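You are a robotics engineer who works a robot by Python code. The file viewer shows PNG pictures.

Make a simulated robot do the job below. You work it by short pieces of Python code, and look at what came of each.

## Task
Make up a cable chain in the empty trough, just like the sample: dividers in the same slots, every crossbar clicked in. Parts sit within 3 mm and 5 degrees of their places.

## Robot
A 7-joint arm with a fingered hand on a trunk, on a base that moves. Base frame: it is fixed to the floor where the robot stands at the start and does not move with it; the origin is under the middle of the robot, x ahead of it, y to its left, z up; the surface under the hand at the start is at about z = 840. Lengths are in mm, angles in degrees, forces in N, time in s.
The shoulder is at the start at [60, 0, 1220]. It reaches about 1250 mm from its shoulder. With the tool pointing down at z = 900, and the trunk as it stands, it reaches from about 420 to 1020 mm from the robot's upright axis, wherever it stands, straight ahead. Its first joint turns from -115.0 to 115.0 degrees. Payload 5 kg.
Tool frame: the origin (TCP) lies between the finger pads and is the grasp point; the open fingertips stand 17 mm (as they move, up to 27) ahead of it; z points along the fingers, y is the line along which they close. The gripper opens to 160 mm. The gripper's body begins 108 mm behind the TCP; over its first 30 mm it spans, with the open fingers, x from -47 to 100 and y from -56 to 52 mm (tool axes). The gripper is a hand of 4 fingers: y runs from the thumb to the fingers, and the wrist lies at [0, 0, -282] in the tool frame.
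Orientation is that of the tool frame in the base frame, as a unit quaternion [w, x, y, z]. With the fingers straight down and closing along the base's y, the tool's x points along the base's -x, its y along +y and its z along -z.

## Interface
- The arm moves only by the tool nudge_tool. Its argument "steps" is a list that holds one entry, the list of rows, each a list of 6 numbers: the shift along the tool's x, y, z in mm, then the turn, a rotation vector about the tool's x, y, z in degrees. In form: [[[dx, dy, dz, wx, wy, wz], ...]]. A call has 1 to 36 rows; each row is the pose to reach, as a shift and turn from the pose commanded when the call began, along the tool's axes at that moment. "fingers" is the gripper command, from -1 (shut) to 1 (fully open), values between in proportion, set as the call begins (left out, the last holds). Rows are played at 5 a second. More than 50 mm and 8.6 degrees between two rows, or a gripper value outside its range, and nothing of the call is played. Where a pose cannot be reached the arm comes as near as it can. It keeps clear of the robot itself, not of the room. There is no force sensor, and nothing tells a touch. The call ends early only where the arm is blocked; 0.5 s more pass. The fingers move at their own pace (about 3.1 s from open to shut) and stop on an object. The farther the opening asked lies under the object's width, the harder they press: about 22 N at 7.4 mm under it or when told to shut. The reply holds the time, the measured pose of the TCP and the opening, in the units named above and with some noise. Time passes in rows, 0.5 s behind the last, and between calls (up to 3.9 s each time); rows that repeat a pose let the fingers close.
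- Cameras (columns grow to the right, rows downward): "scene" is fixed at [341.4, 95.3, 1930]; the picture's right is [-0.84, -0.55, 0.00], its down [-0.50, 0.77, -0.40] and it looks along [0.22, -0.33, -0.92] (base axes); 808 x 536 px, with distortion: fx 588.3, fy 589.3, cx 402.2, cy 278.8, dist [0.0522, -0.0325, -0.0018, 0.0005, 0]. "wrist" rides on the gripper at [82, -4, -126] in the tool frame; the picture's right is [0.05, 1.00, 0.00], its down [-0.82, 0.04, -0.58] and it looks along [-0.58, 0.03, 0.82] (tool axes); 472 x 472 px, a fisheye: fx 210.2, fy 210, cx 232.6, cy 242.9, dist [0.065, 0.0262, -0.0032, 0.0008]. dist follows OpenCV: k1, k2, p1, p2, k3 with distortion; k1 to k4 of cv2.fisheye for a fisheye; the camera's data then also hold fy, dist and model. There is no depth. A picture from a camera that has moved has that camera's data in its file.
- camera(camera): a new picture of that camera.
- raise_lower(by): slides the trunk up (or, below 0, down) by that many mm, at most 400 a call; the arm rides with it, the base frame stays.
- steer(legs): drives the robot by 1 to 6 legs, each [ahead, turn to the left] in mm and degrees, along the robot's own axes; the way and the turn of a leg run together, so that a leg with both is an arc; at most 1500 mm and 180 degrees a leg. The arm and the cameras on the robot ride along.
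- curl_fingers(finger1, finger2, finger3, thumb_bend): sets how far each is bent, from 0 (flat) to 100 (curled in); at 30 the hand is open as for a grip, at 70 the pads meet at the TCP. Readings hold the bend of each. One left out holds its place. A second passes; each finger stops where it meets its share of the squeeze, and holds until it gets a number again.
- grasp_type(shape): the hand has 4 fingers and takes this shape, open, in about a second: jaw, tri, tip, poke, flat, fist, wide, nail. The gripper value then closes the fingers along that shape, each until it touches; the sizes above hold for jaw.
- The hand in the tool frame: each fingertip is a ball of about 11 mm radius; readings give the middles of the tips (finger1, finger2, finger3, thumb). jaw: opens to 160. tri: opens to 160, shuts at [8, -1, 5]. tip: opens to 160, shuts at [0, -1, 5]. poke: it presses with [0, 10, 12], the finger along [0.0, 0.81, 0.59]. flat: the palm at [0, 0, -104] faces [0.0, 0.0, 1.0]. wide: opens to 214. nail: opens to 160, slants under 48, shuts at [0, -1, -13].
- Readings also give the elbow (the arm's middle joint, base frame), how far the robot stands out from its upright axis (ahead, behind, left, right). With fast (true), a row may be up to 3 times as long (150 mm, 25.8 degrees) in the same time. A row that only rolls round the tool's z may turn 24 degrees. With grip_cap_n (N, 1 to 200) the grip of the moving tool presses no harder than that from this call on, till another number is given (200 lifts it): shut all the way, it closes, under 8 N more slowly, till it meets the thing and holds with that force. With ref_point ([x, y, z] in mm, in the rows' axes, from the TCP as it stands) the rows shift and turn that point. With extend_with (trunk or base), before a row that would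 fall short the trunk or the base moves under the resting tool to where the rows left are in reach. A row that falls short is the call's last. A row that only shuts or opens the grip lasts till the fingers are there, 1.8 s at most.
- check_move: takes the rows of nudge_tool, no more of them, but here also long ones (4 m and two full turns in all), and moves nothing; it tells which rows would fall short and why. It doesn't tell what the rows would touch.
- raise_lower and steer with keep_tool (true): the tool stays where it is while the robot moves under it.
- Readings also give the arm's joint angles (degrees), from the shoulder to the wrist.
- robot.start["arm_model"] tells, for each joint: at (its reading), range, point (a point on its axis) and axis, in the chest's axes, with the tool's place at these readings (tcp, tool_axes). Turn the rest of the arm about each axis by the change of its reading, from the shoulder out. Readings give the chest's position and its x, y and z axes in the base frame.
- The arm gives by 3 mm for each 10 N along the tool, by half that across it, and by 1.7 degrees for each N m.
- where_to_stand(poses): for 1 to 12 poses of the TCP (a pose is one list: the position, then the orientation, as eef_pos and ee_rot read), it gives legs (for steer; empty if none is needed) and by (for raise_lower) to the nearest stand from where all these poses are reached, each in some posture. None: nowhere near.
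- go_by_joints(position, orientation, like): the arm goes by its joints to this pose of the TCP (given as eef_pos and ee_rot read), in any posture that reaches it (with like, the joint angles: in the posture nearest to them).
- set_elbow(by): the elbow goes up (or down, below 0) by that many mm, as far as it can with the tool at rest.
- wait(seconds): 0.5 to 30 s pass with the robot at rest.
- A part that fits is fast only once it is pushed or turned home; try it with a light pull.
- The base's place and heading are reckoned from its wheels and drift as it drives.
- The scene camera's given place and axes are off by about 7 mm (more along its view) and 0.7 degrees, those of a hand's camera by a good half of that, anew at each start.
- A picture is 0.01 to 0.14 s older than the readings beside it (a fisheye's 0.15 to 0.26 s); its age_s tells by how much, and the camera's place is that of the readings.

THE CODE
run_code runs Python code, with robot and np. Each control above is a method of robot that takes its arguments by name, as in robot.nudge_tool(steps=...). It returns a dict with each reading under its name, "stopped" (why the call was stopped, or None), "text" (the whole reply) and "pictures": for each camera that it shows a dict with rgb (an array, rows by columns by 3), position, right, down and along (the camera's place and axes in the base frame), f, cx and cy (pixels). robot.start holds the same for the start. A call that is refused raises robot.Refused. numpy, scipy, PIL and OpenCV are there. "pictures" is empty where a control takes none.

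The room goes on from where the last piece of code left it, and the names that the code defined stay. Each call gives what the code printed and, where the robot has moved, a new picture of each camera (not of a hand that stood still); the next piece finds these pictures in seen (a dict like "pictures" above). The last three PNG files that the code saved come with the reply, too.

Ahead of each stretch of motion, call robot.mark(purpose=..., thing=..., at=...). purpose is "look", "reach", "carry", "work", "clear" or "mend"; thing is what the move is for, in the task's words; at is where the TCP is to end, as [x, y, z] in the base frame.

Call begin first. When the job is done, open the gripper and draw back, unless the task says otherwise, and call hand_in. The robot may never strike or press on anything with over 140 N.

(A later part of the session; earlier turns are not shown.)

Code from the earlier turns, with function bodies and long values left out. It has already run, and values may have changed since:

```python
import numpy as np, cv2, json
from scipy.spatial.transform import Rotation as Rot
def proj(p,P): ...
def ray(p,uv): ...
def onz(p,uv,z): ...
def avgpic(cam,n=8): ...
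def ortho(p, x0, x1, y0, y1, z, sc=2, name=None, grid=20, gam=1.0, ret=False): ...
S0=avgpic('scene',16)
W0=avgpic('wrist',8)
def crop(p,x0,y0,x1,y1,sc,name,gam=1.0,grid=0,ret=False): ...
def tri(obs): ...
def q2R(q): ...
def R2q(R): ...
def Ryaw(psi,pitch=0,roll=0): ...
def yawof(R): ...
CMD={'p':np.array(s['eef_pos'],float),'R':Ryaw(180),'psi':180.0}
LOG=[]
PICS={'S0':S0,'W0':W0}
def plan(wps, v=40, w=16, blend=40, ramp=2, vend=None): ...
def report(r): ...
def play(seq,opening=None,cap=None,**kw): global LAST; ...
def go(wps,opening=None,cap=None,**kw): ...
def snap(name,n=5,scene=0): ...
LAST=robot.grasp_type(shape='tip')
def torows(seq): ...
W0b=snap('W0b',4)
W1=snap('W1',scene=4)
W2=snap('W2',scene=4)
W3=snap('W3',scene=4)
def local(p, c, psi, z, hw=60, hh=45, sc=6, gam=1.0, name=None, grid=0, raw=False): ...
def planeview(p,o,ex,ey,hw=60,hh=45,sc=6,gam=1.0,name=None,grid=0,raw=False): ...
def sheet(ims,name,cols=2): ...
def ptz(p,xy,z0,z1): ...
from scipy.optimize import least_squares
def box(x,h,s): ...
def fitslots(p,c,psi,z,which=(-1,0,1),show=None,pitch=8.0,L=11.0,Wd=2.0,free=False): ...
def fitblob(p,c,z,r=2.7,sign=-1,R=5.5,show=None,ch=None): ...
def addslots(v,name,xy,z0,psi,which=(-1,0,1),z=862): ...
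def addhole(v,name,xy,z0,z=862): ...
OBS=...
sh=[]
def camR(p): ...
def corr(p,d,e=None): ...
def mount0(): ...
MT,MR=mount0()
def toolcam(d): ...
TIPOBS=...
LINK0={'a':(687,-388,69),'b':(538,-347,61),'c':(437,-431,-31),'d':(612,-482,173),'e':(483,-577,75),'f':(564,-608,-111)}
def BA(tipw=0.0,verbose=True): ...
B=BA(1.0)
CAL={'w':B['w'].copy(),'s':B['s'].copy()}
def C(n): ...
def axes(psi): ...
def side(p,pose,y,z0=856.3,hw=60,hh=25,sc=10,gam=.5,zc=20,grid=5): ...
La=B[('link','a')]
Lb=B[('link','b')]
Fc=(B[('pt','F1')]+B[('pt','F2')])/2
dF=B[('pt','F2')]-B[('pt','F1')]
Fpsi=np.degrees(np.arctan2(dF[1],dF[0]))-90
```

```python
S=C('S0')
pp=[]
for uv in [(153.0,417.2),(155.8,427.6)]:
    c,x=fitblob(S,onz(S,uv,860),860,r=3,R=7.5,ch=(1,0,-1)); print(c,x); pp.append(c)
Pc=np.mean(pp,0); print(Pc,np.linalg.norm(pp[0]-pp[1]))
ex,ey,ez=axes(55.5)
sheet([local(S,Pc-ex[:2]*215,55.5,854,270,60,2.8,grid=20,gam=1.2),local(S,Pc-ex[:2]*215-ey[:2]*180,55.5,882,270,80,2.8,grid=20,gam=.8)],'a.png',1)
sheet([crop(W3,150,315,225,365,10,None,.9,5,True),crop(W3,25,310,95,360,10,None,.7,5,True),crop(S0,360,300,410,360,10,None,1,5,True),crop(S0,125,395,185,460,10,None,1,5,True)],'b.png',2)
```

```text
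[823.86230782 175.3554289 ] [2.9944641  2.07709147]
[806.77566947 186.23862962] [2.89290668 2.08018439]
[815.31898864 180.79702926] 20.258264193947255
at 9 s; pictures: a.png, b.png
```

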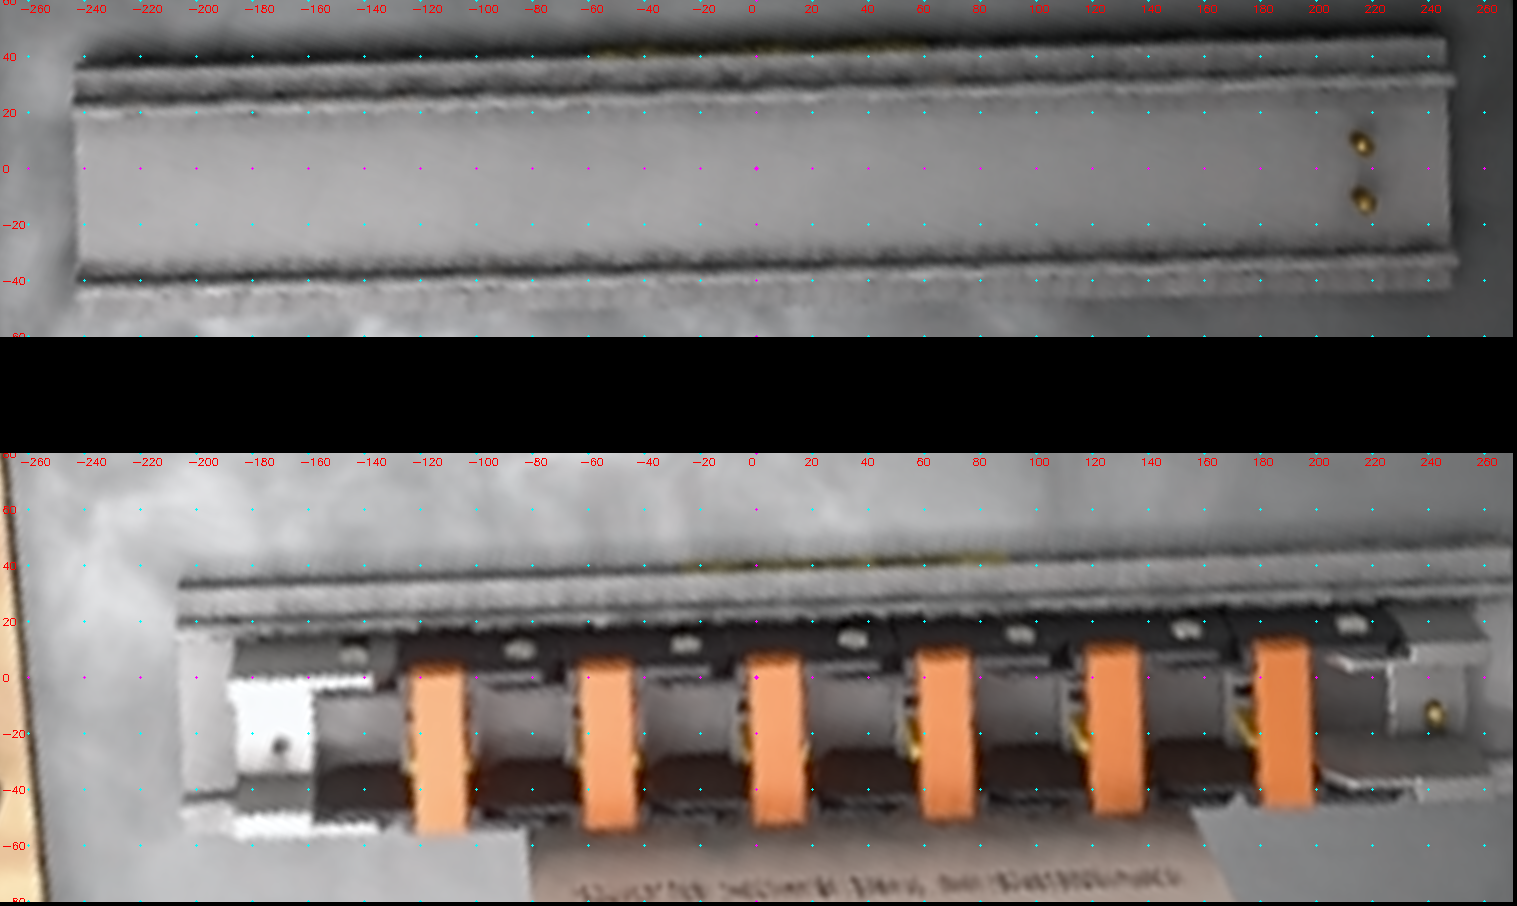

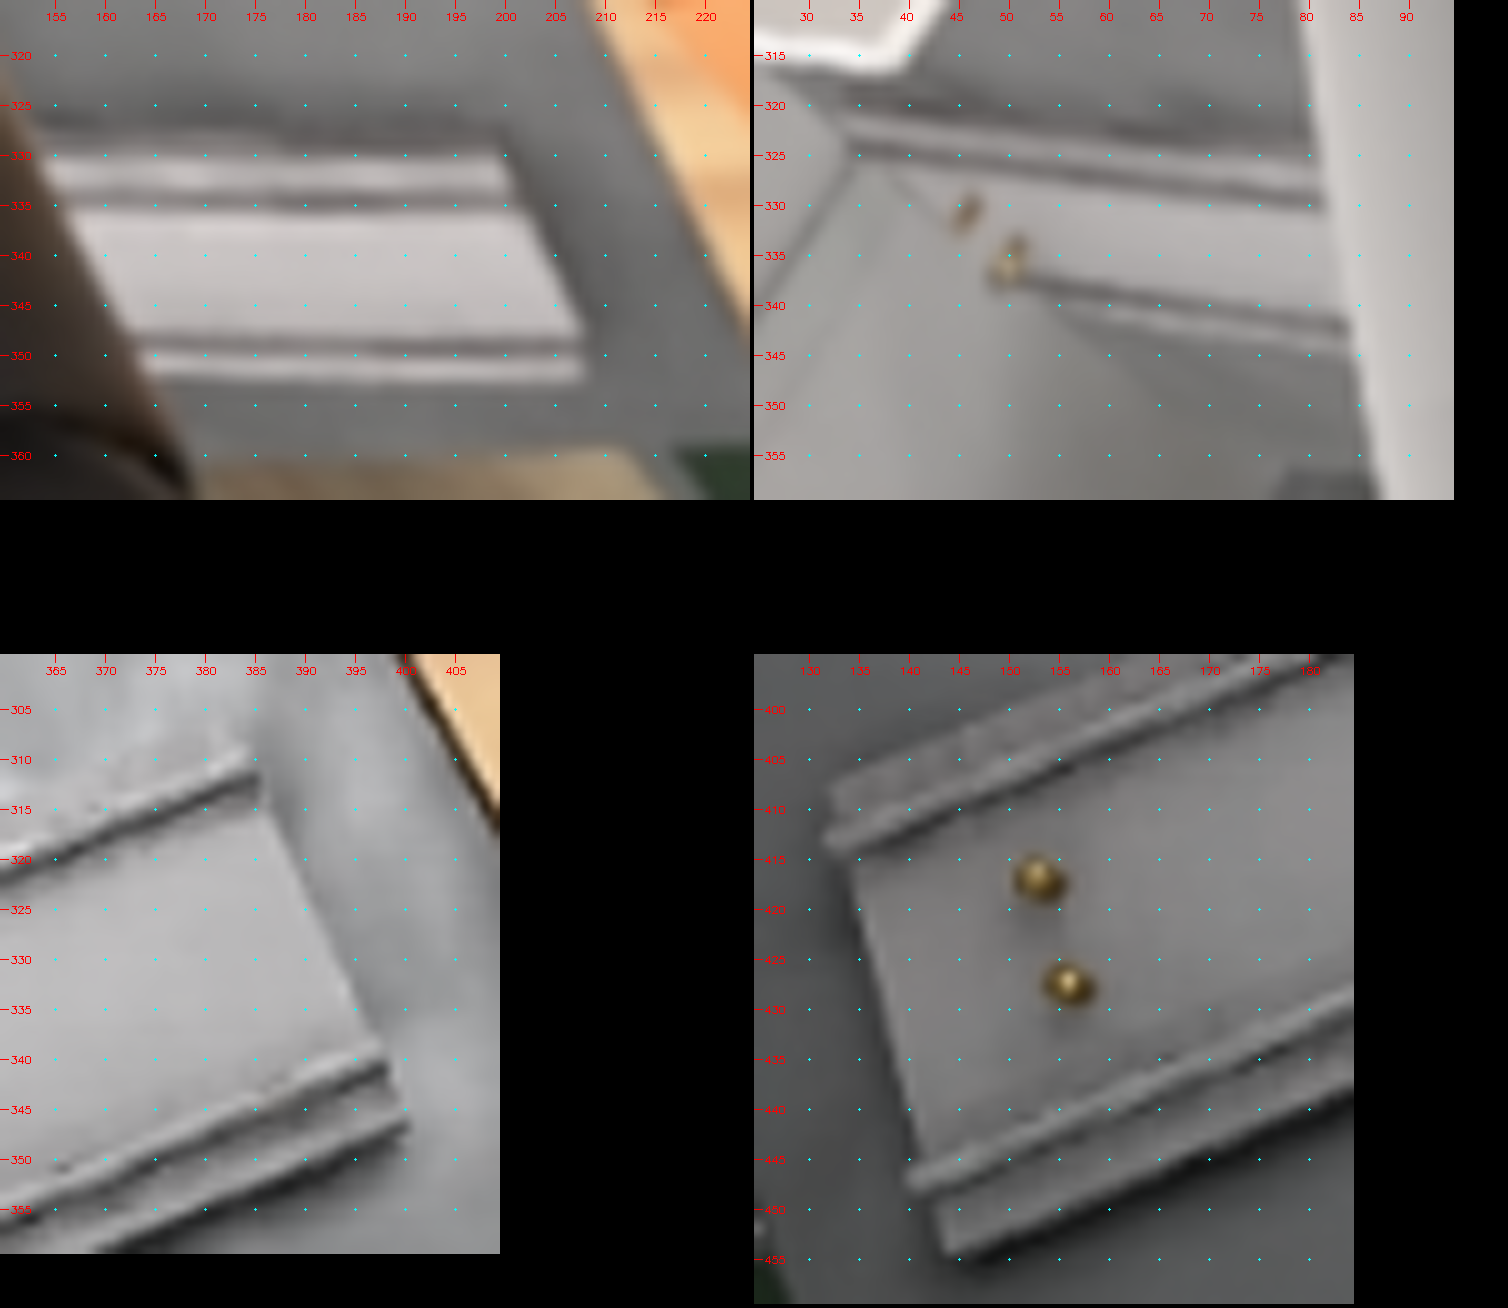

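```python
def esttool(p):
    # best estimate of the TCP pose for a wrist picture: mean of the reading and the pose implied by the camera data
    Rc=camR(p)@MR.T; pc=np.array(p['position'])-Rc@MT
    Rr=q2R(p['read']['ee_rot']); pr=np.array(p['read']['eef_pos'])
    return (pc+pr)/2, Rot.from_matrix([Rc,Rr]).mean().as_matrix(), pc, pr
def C(n):
    p=PICS[n]
    if n[0]=='S': return corr(p,CAL['s'])
    if n in B: return corr(p,CAL['w'],B[n])
    t,R,_,_=esttool(p); q=dict(p); q['position']=t+R@MT; q['right'],q['down'],q['along']=(R@MR).T
    return corr(q,CAL['w'])
def TC(n):
    # picture with the camera in a frame fixed to the tool: X = tool x, Y = -tool y, Z = -tool z (up)
    q=toolcam(CAL['w']); F=np.diag([1,-1,-1.]); p=dict(PICS[n])
    for k in ['position','right','down','along']: p[k]=F@q[k]
    return p
def cerr(n):
    p=PICS[n]; t,R,pc,pr=esttool(p); e=t-p['cmd']['p']; er=Rot.from_matrix(R@p['cmd']['R'].T).as_rotvec(degrees=True)
    print(n,'est-cmd',np.round(e,2),'cam',np.round(pc-p['cmd']['p'],1),'read',np.round(pr-p['cmd']['p'],1),'rot(world)',np.round(er,2)); return e,er
for n in ['W1','W2','W3']: e,er=cerr(n)
ex,ey,ez=axes(Fpsi)
G=np.r_[Fc[:2],886]-2*ex-1*ey-e
print(G)
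r=go([(G[0],G[1],G[2]+25,Fpsi),(*G,Fpsi)],opening=76,v=25,blend=10)
W4=snap('W4'); cerr('W4')
crop(W4,130,150,360,320,6,'a.png',0.7)
```

```text
W1 est-cmd [ 0.08  1.07 -1.2 ] cam [ 0.1  1.2 -1.1] read [ 0.1  0.9 -1.3] rot(world) [ 0.14 -0.16 -0.16]
W2 est-cmd [ 1.03  0.84 -0.55] cam [ 0.8  0.9 -0.1] read [ 1.3  0.8 -1. ] rot(world) [-0.09 -0.17  0.  ]
W3 est-cmd [ 1.67  0.78 -0.39] cam [ 1.9  1.6 -0.5] read [ 1.4  0.  -0.3] rot(world) [ 0.16  0.05 -0.07]
[ 753.01314426 -457.69639589  886.39453338]
t 10.6 pos [753.8, -457.4, 886.0] cmd [ 753.  -457.7  886.4] psi -42.5 err [ 0.8  0.3 -0.4] roterr [ 0.    0.   -0.08] open 76.1 stopped None
   tips [[29.8, 122.5, -12.8], [0.8, 48.5, 6.0], [-30.4, 122.6, -12.4], [-0.4, -51.5, 4.0]] J [17.6, 63.3, -29.1, 70.9, 32.6, 53.8, 80.1] chestz 1220.2
W4 est-cmd [ 0.65  0.31 -0.51] cam [ 0.5  0.3 -0.6] read [ 0.8  0.3 -0.4] rot(world) [0.08 0.05 0.05]
at 11 s; pictures: scene, wrist, a.png
```

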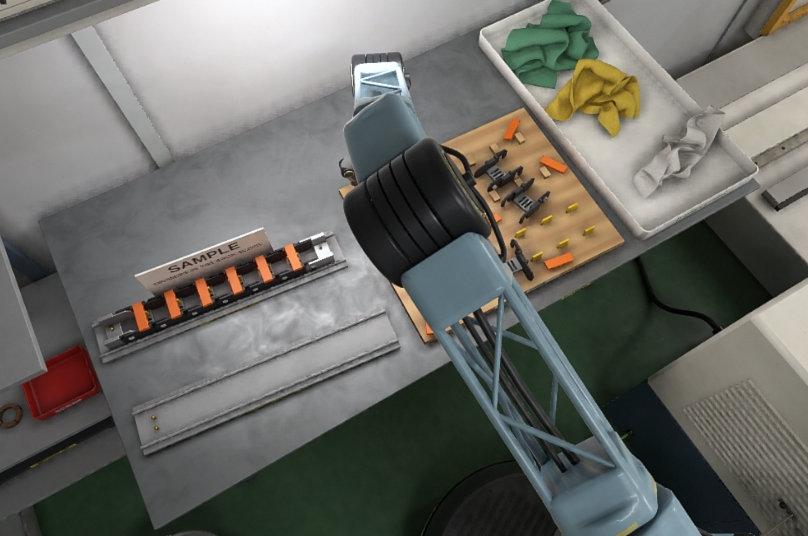

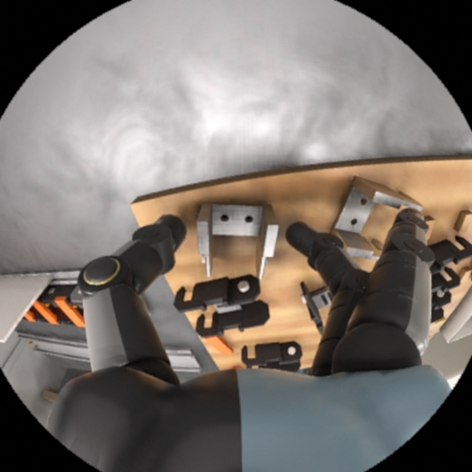

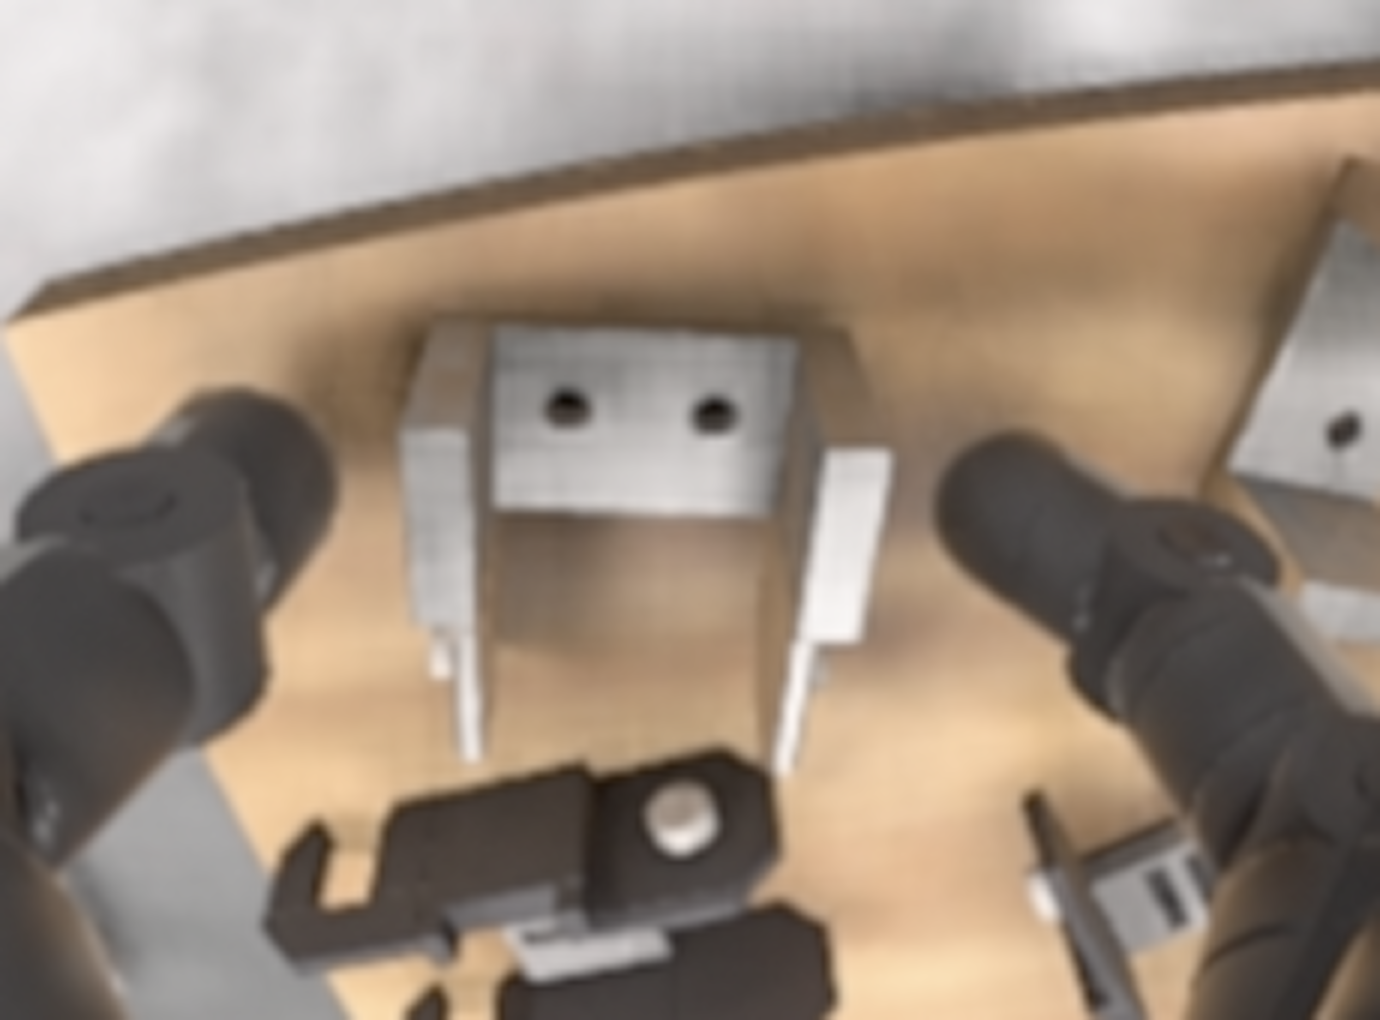

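```python
def hold(n=1): return [np.r_[CMD['p'],CMD['psi'],CMD.get('pitch',0),CMD.get('roll',0)]]*n
r=play(hold(1),opening=40)
W5=snap('W5'); cerr('W5')
crop(W5,130,150,360,320,6,'a.png',0.7)
```

```text
t 12.1 pos [753.6, -457.1, 885.6] cmd [ 753.  -457.7  886.4] psi -42.5 err [ 0.6  0.6 -0.8] roterr [-0.04 -0.11  0.03] open 49.8 stopped None
   tips [[30.0, 105.4, 1.4], [-0.4, 35.1, 5.8], [-29.9, 109.8, -2.8], [-0.5, -37.9, 3.7]] J [17.6, 63.3, -29.2, 71.0, 32.6, 53.8, 80.3] chestz 1220.2
W5 est-cmd [ 0.49  0.63 -0.9 ] cam [ 0.4  0.7 -1. ] read [ 0.6  0.6 -0.8] rot(world) [ 0.08  0.13 -0.07]
at 12 s; pictures: scene, wrist, a.png
```

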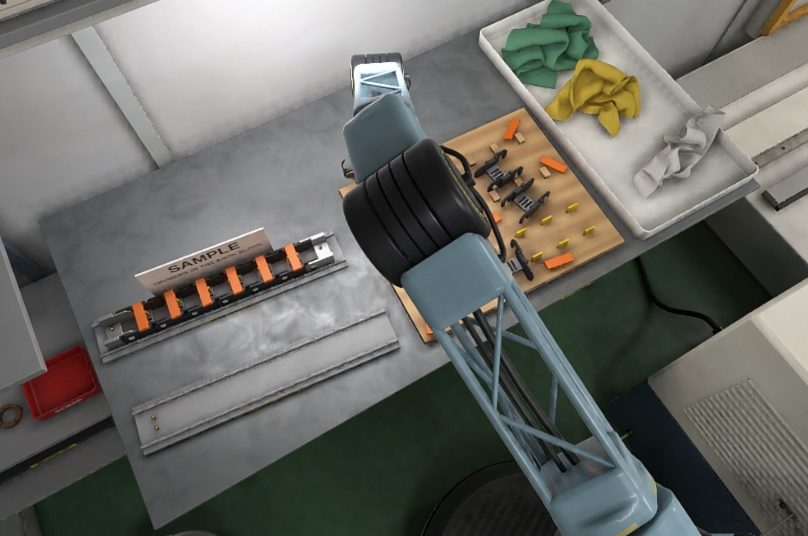

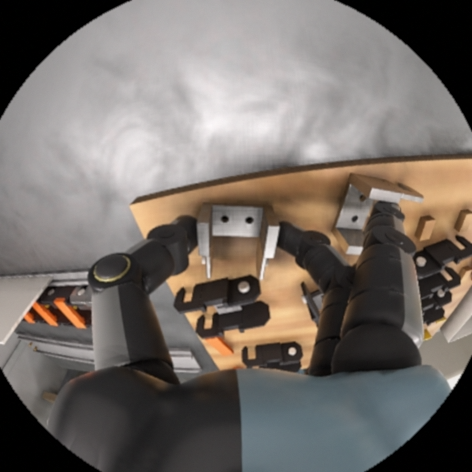

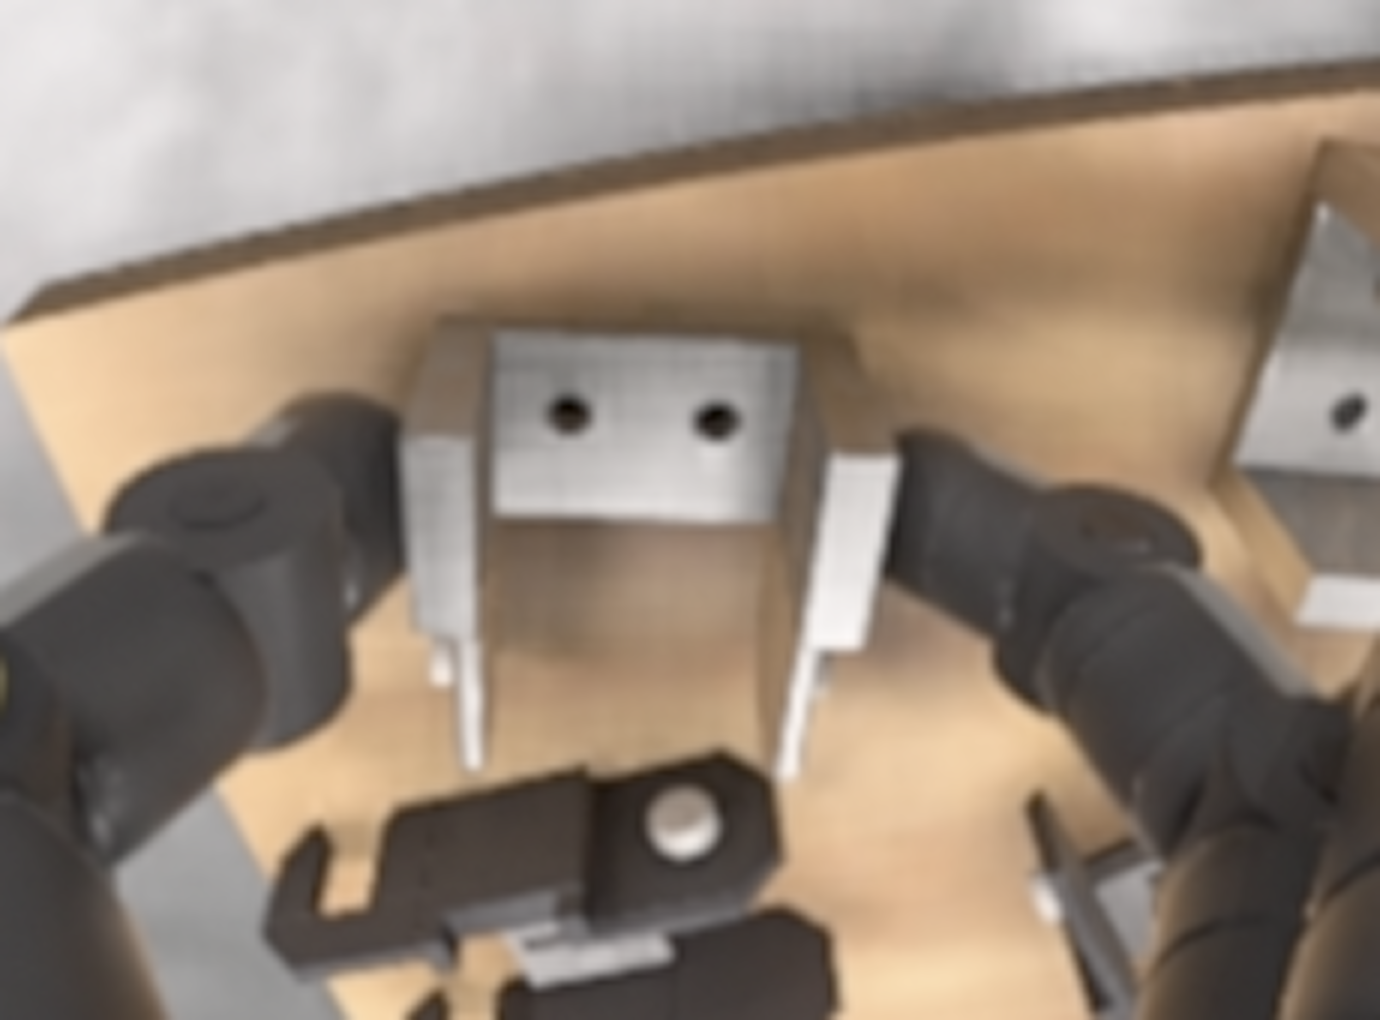

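```python
sheet([crop(W4,310,160,450,300,5,None,.6,10,True),crop(W5,310,160,450,300,5,None,.6,10,True),
 local(C('W4'),(690,-550),0,863,70,70,5,.6,grid=10),local(C('W5'),(690,-550),0,863,70,70,5,.6,grid=10)],'a.png',2)
for q,r in LOG: print(r['opening'],r['bend'],r['fingertips'])
print(LAST['text'])
```

```text
92.7 [2.0, 47.0, 2.0, 47.0] [[30.1, 124.5, -15.4], [0.6, 54.9, 7.2], [-29.6, 125.2, -15.5], [-0.3, -57.9, 3.6]]
92.7 [2.0, 47.0, 2.0, 47.0] [[30.1, 124.5, -15.4], [0.6, 54.9, 7.2], [-29.6, 125.2, -15.5], [-0.3, -57.9, 3.6]]
92.7 [2.0, 47.0, 2.0, 47.0] [[30.1, 124.5, -15.4], [0.6, 54.9, 7.2], [-29.6, 125.2, -15.5], [-0.3, -57.9, 3.6]]
76.1 [2.0, 51.0, 2.0, 51.0] [[29.8, 122.5, -12.8], [0.8, 48.5, 6.0], [-30.4, 122.6, -12.4], [-0.4, -51.5, 4.0]]
49.8 [17.0, 58.0, 14.0, 57.0] [[30.0, 105.4, 1.4], [-0.4, 35.1, 5.8], [-29.9, 109.8, -2.8], [-0.5, -37.9, 3.7]]
time: 12.1
eef_pos: [753.6, -457.1, 885.6]
ee_rot: [0.0, 0.932, -0.363, -0.001]
opening: 49.8
shape: tip
bend: [17.0, 58.0, 14.0, 57.0]
fingertips: [[30.0, 105.4, 1.4], [-0.4, 35.1, 5.8], [-29.9, 109.8, -2.8], [-0.5, -37.9, 3.7]]
joint angles: [17.6, 63.3, -29.2, 71.0, 32.6, 53.8, 80.3]
elbow: [493.5, -162.0, 1409.6]
joints allow a turn about the tool's z of: [100.0, -300.0]
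trunk travel left (down, up): [-575.0, 415.0]
robot x, y, heading: [1.7, 3.6, 0.0]
stands out: [842.0, 310.0, 350.0, 573.0]
chest position: [-0.1, -0.6, 1220.2]
chest axes: [[1.0, 0.0, -0.0002], [0.0, 1.0, 0.0001], [0.0002, -0.0001, 1.0]]
at 12 s; pictures: a.png
```

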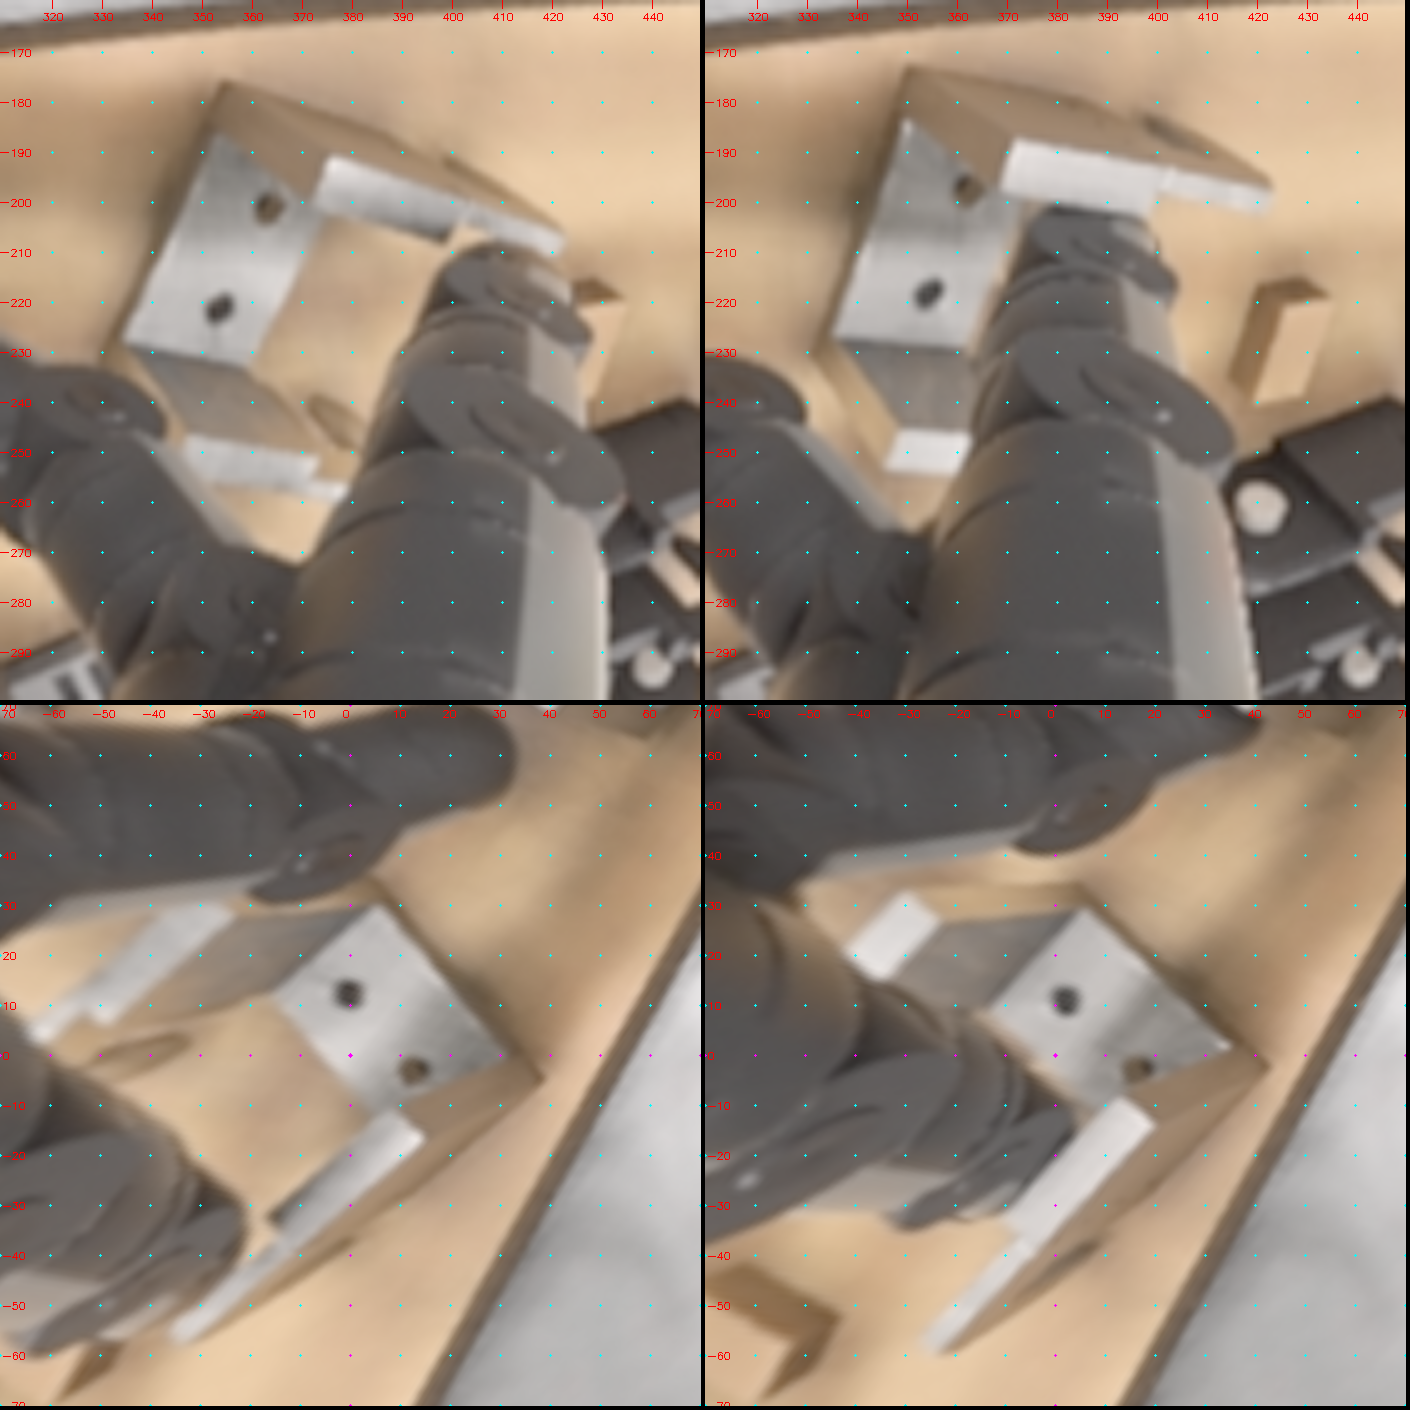

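```python
print(tri([(C('S0'),[263.5,227.3]),(C('W3'),[39,316])]))
print(onz(C('S0'),[[135,275],[263.5,227.3]],920))
ex,ey,ez=axes(55.5)
for x,y in [(188,-16),(-114,-26)]: print(Pc+ex[:2]*(x-215)+ey[:2]*(y-180))
for n in ['W4','W5']:
    p=TC(n); print(n,[np.round(fitblob(p,(3,y),-22.5,r=3)[0],2) for y in (11,-9)])
```

```text
(array([ 847.95113813, -203.71642415,  957.57874469]), [0.96, 0.96])
[[1004.26217394   -5.59187212  920.        ]
 [ 868.51711935 -215.29813933  920.        ]]
[961.55475322  47.52999973]
[ 798.74133155 -207.0201716 ]
W4 [array([ 2.66, 11.27]), array([ 2.67, -8.37])]
W5 [array([ 1.7, 11. ]), array([ 1.75, -8.79])]
at 12 s; pictures: none, as the robot has not moved
```

```python
sx,sy,_=axes(57.4); So=np.array([798.7,-207.0,0])
T=So+132*sx+98*sy
robot.mark(purpose='carry',thing='fixed-end bracket',at=[815,181,885])
p=CMD['p']
r=go([(p[0],p[1],945,CMD['psi']),(755,-270,965,-34),(T[0],T[1],965,-25)],blend=[25,80])
W6=snap('W6',8,scene=2); cerr('W6')
crop(W6,0,0,472,300,3.2,'a.png',0.7)
sheet([local(C('W6'),(So+151*sx)[:2],57.4,z,230,40,3.4,.6,grid=0) for z in (863,884)],'b.png',1)
```

```text
t 15.3 pos [788.1, -43.1, 963.6] cmd [787.3 -43.  965. ] psi -25.0 err [ 0.8 -0.1 -1.4] roterr [-0.31  0.19 -0.04] open 49.8 stopped None
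   tips [[29.4, 94.2, 3.8], [-0.4, 35.1, 5.8], [-30.7, 94.9, 5.0], [-0.5, -37.9, 3.7]] J [-15.7, 47.5, -27.9, 92.2, 27.5, 47.3, 91.4] chestz 1220.6
W6 est-cmd [ 0.53 -0.03 -1.26] cam [ 0.2  0.  -1.1] read [ 0.8 -0.1 -1.4] rot(world) [-0.35  0.04  0.04]
at 15 s; pictures: scene, wrist, a.png, b.png
```

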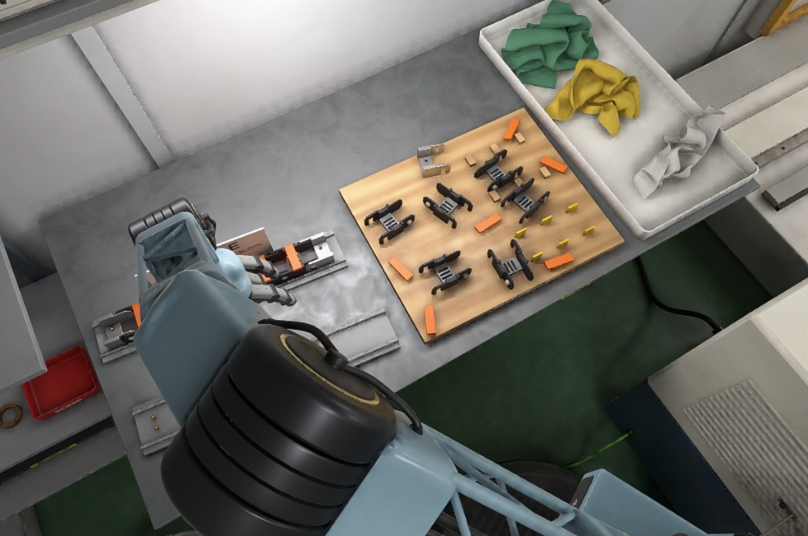

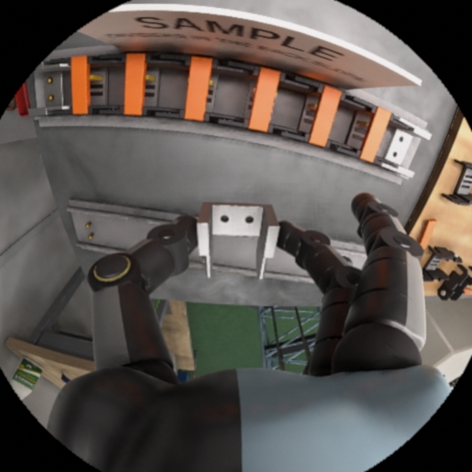

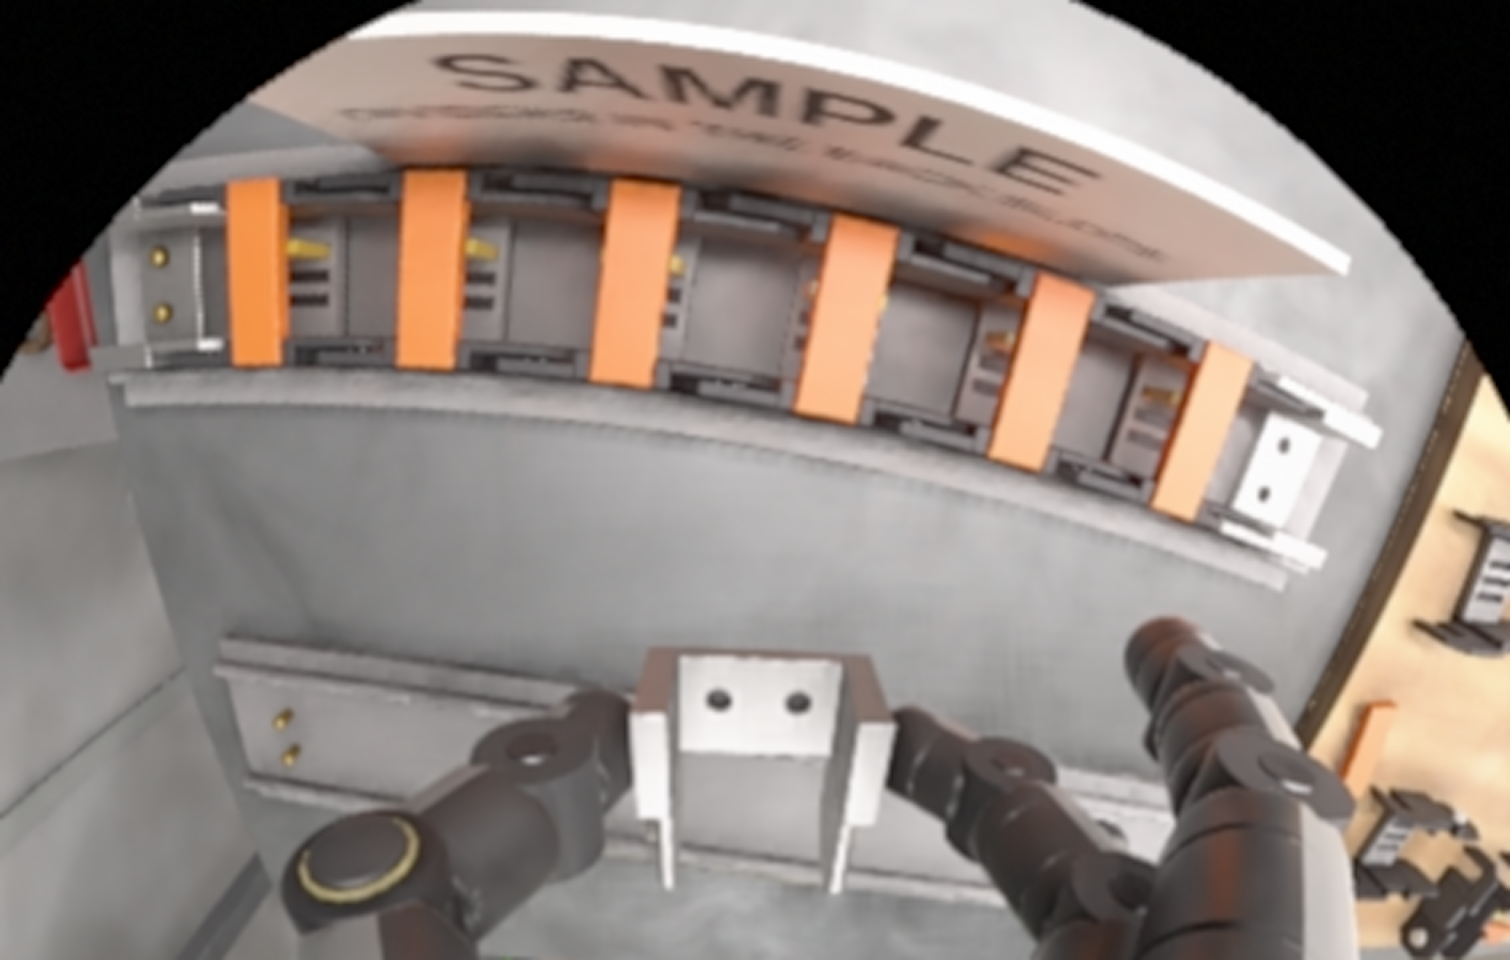

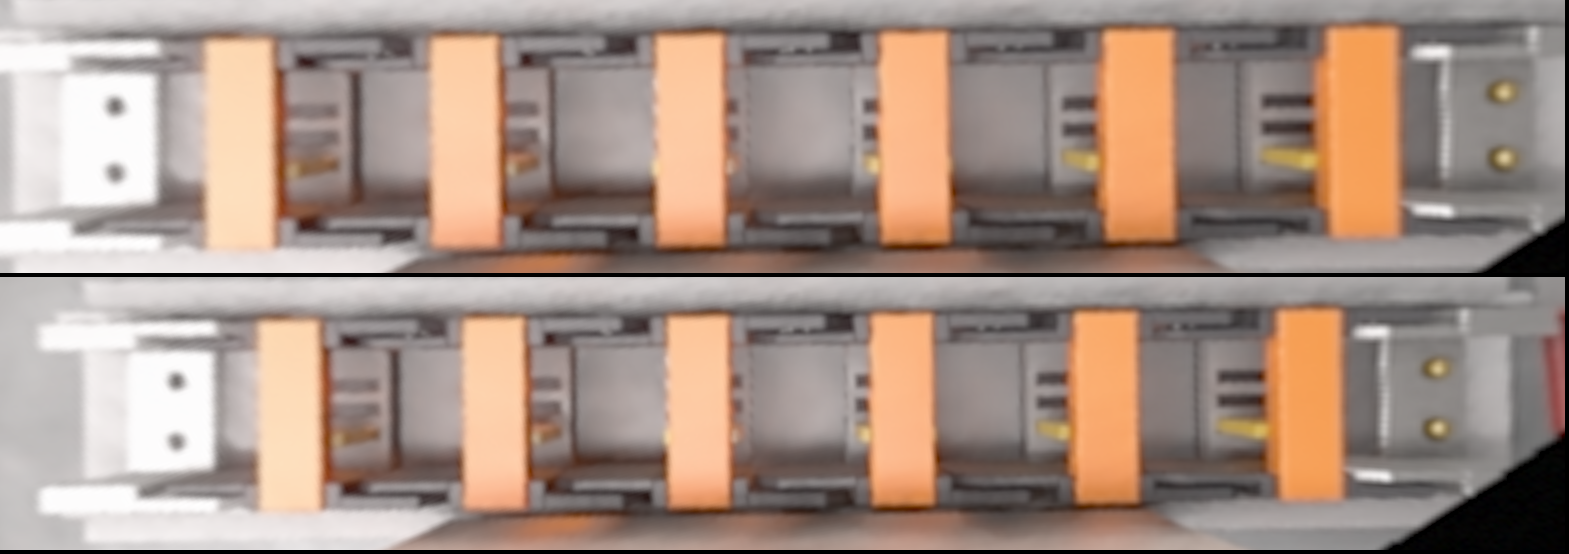

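```python
p=C('W6'); print(onz(p,[[283/3.2,718/3.2],[291/3.2,755/3.2]],860))
print(tri([(p,[283/3.2-.35,718/3.2-.35]),(C('S0'),proj(C('S0'),[*pp[0],860]))]),tri([(p,[291/3.2-.35,755/3.2-.35]),(C('S0'),proj(C('S0'),[*pp[1],860]))]))
tx,ty,_=axes(57.0)
T=np.r_[Pc,0]-22*tx
r=go([(T[0]-8,T[1]-25,945,45),(T[0],T[1],917,57.0)],blend=40)
W7=snap('W7',8,scene=2); cerr('W7')
crop(W7,0,0,472,330,3.2,'a.png',0.7)
crop(W7,170,130,310,290,8,'b.png',0.8,grid=10)
```

```text
[[824.69902389 171.39627958 860.        ]
 [807.65383463 182.47295272 860.        ]]
(array([825.04615697, 175.42013894, 856.60292254]), [0.36, 0.36]) (array([807.81892026, 186.32238786, 856.88199815]), [0.33, 0.33])
t 18.2 pos [804.1, 164.4, 917.2] cmd [803.3 162.3 917. ] psi 57.0 err [0.8 2.1 0.2] roterr [0.09 0.31 0.03] open 49.8 stopped None
   tips [[29.4, 94.2, 3.8], [-0.4, 35.1, 5.8], [-30.0, 94.3, 4.9], [-0.5, -37.9, 3.7]] J [-17.3, 50.8, -7.5, 86.1, 8.8, 43.5, 39.1] chestz 1220.6
W7 est-cmd [ 0.82  1.75 -0.14] cam [ 0.9  1.4 -0.5] read [0.8 2.1 0.2] rot(world) [ 0.29 -0.08 -0.11]
at 18 s; pictures: scene, wrist, a.png, b.png
```

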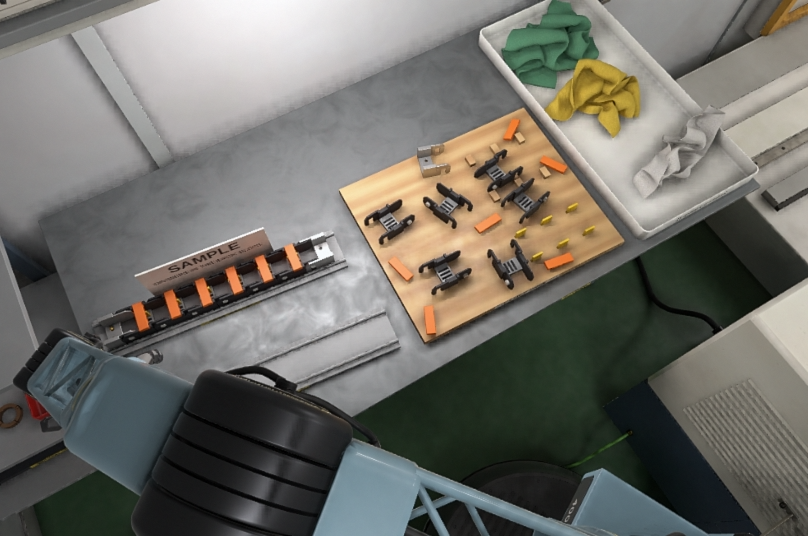

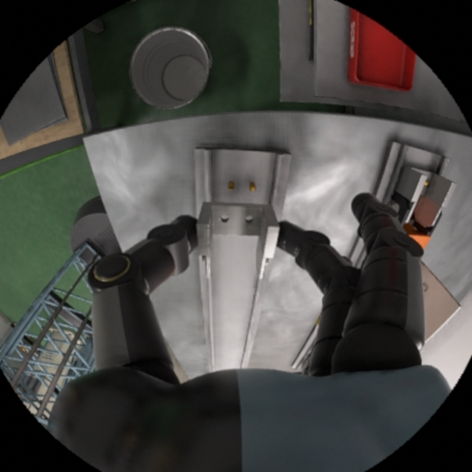

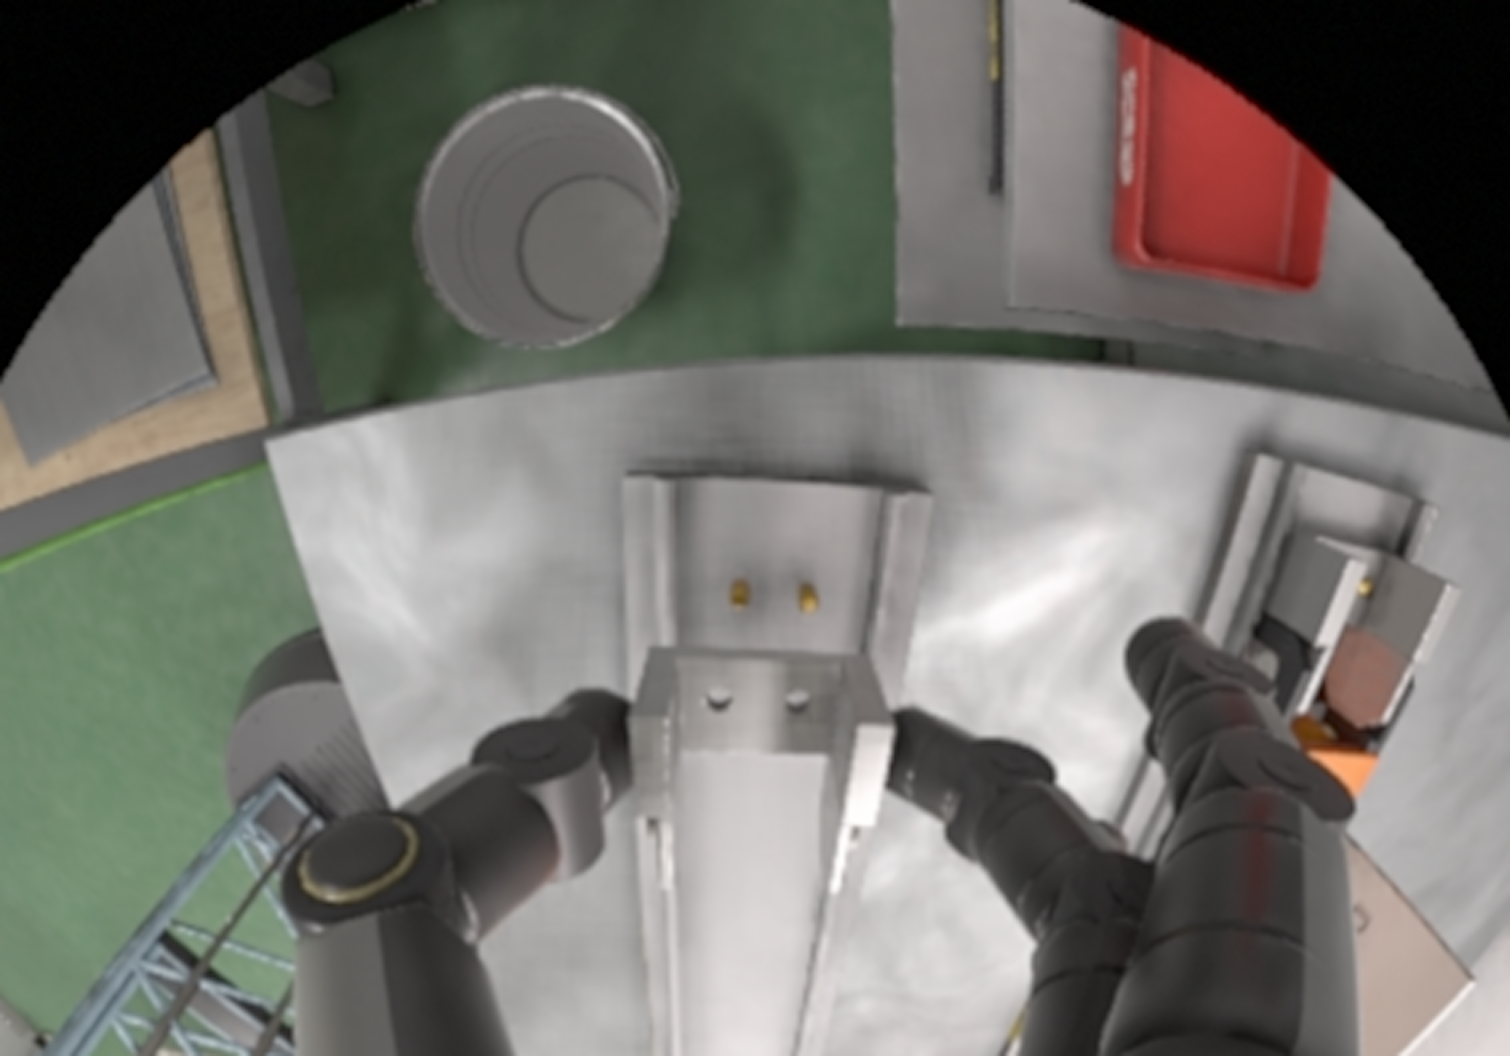

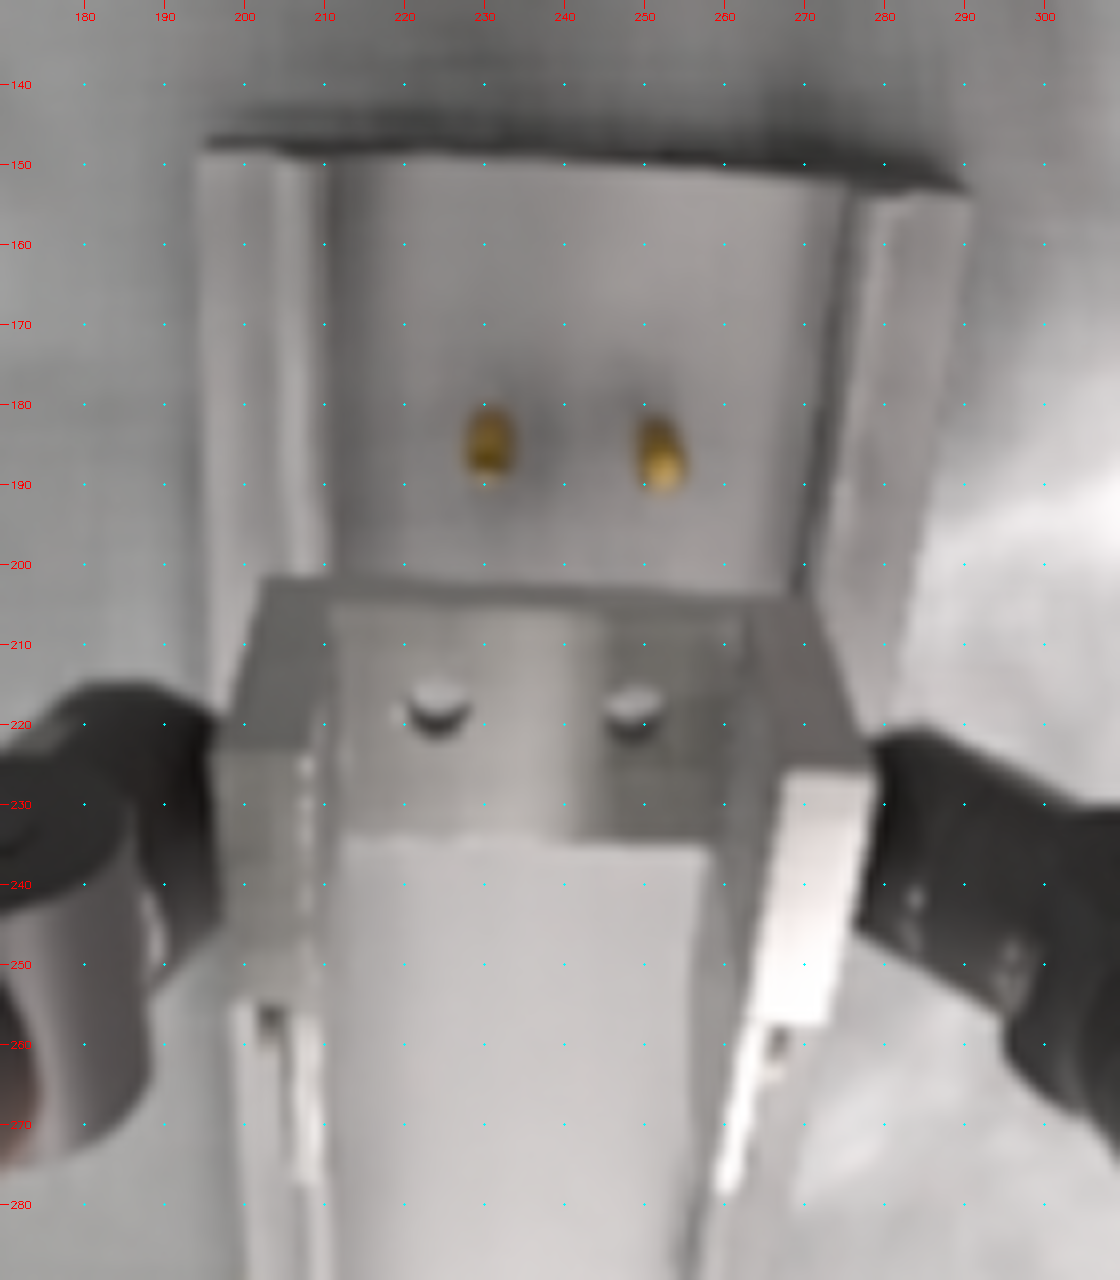

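```python
sh=[]
def addblob(v,name,c,z,r=3,R=5.5,ch=None,sg=.4):
    p=C(v); c,x=fitblob(p,c,z,r=r,R=R,show=sh,ch=ch); cv2.putText(sh[-1],v+name,(3,14),0,.5,(0,0,255),1)
    print(v,name,np.round(c,1),np.round(x,2)); OBS.append((v,('pt',name),proj(p,[c[0],c[1],z]),sg))
for n in ['F1','F2','E1']: addblob('W4',n,B[('pt',n)][:2],863)
addblob('W4','E2',(689.8,-538),863)
for v in ['W6','W7','S0']:
    for n,c in [('P1',(825,175.4)),('P2',(807.8,186.3))]:
        if v=='W7': c=onz(C(v),{'P1':(252.2,186.3),'P2':(230.7,185.2)}[n],857)[:2]
        addblob(v,n,c,857,R=7.5,ch=(1,0,-1))
sheet(sh,'a.png',6)
sheet([crop(W4,120,190,150,215,12,None,.8,5,True),crop(W7,70,125,100,150,12,None,.8,5,True),crop(S0,140,511,170,536,12,None,.8,5,True),crop(W6,55,190,100,240,8,None,.8,5,True),crop(W6,60,235,100,260,10,None,.8,5,True),crop(W7,380,130,460,200,6,None,.8,5,True)],'b.png',3)
```

```text
W4 F1 [ 749.8 -465.2] [2.98 0.84]
W4 F2 [ 763.1 -450.7] [3.05 0.84]
W4 E1 [ 702.7 -552.9] [2.93 0.78]
W4 E2 [ 689.7 -537.8] [2.93 0.93]
W6 P1 [823.8 178.5] [3.  2.5]
W6 P2 [806.5 190.1] [4.5 2.5]
W7 P1 [823.8 170.7] [2.34 1.65]
W7 P2 [807.4 182.8] [3.01 1.66]
S0 P1 [825.2 175.6] [3.   2.08]
S0 P2 [808.1 186.5] [2.9  2.09]
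at 18 s; pictures: a.png, b.png
```

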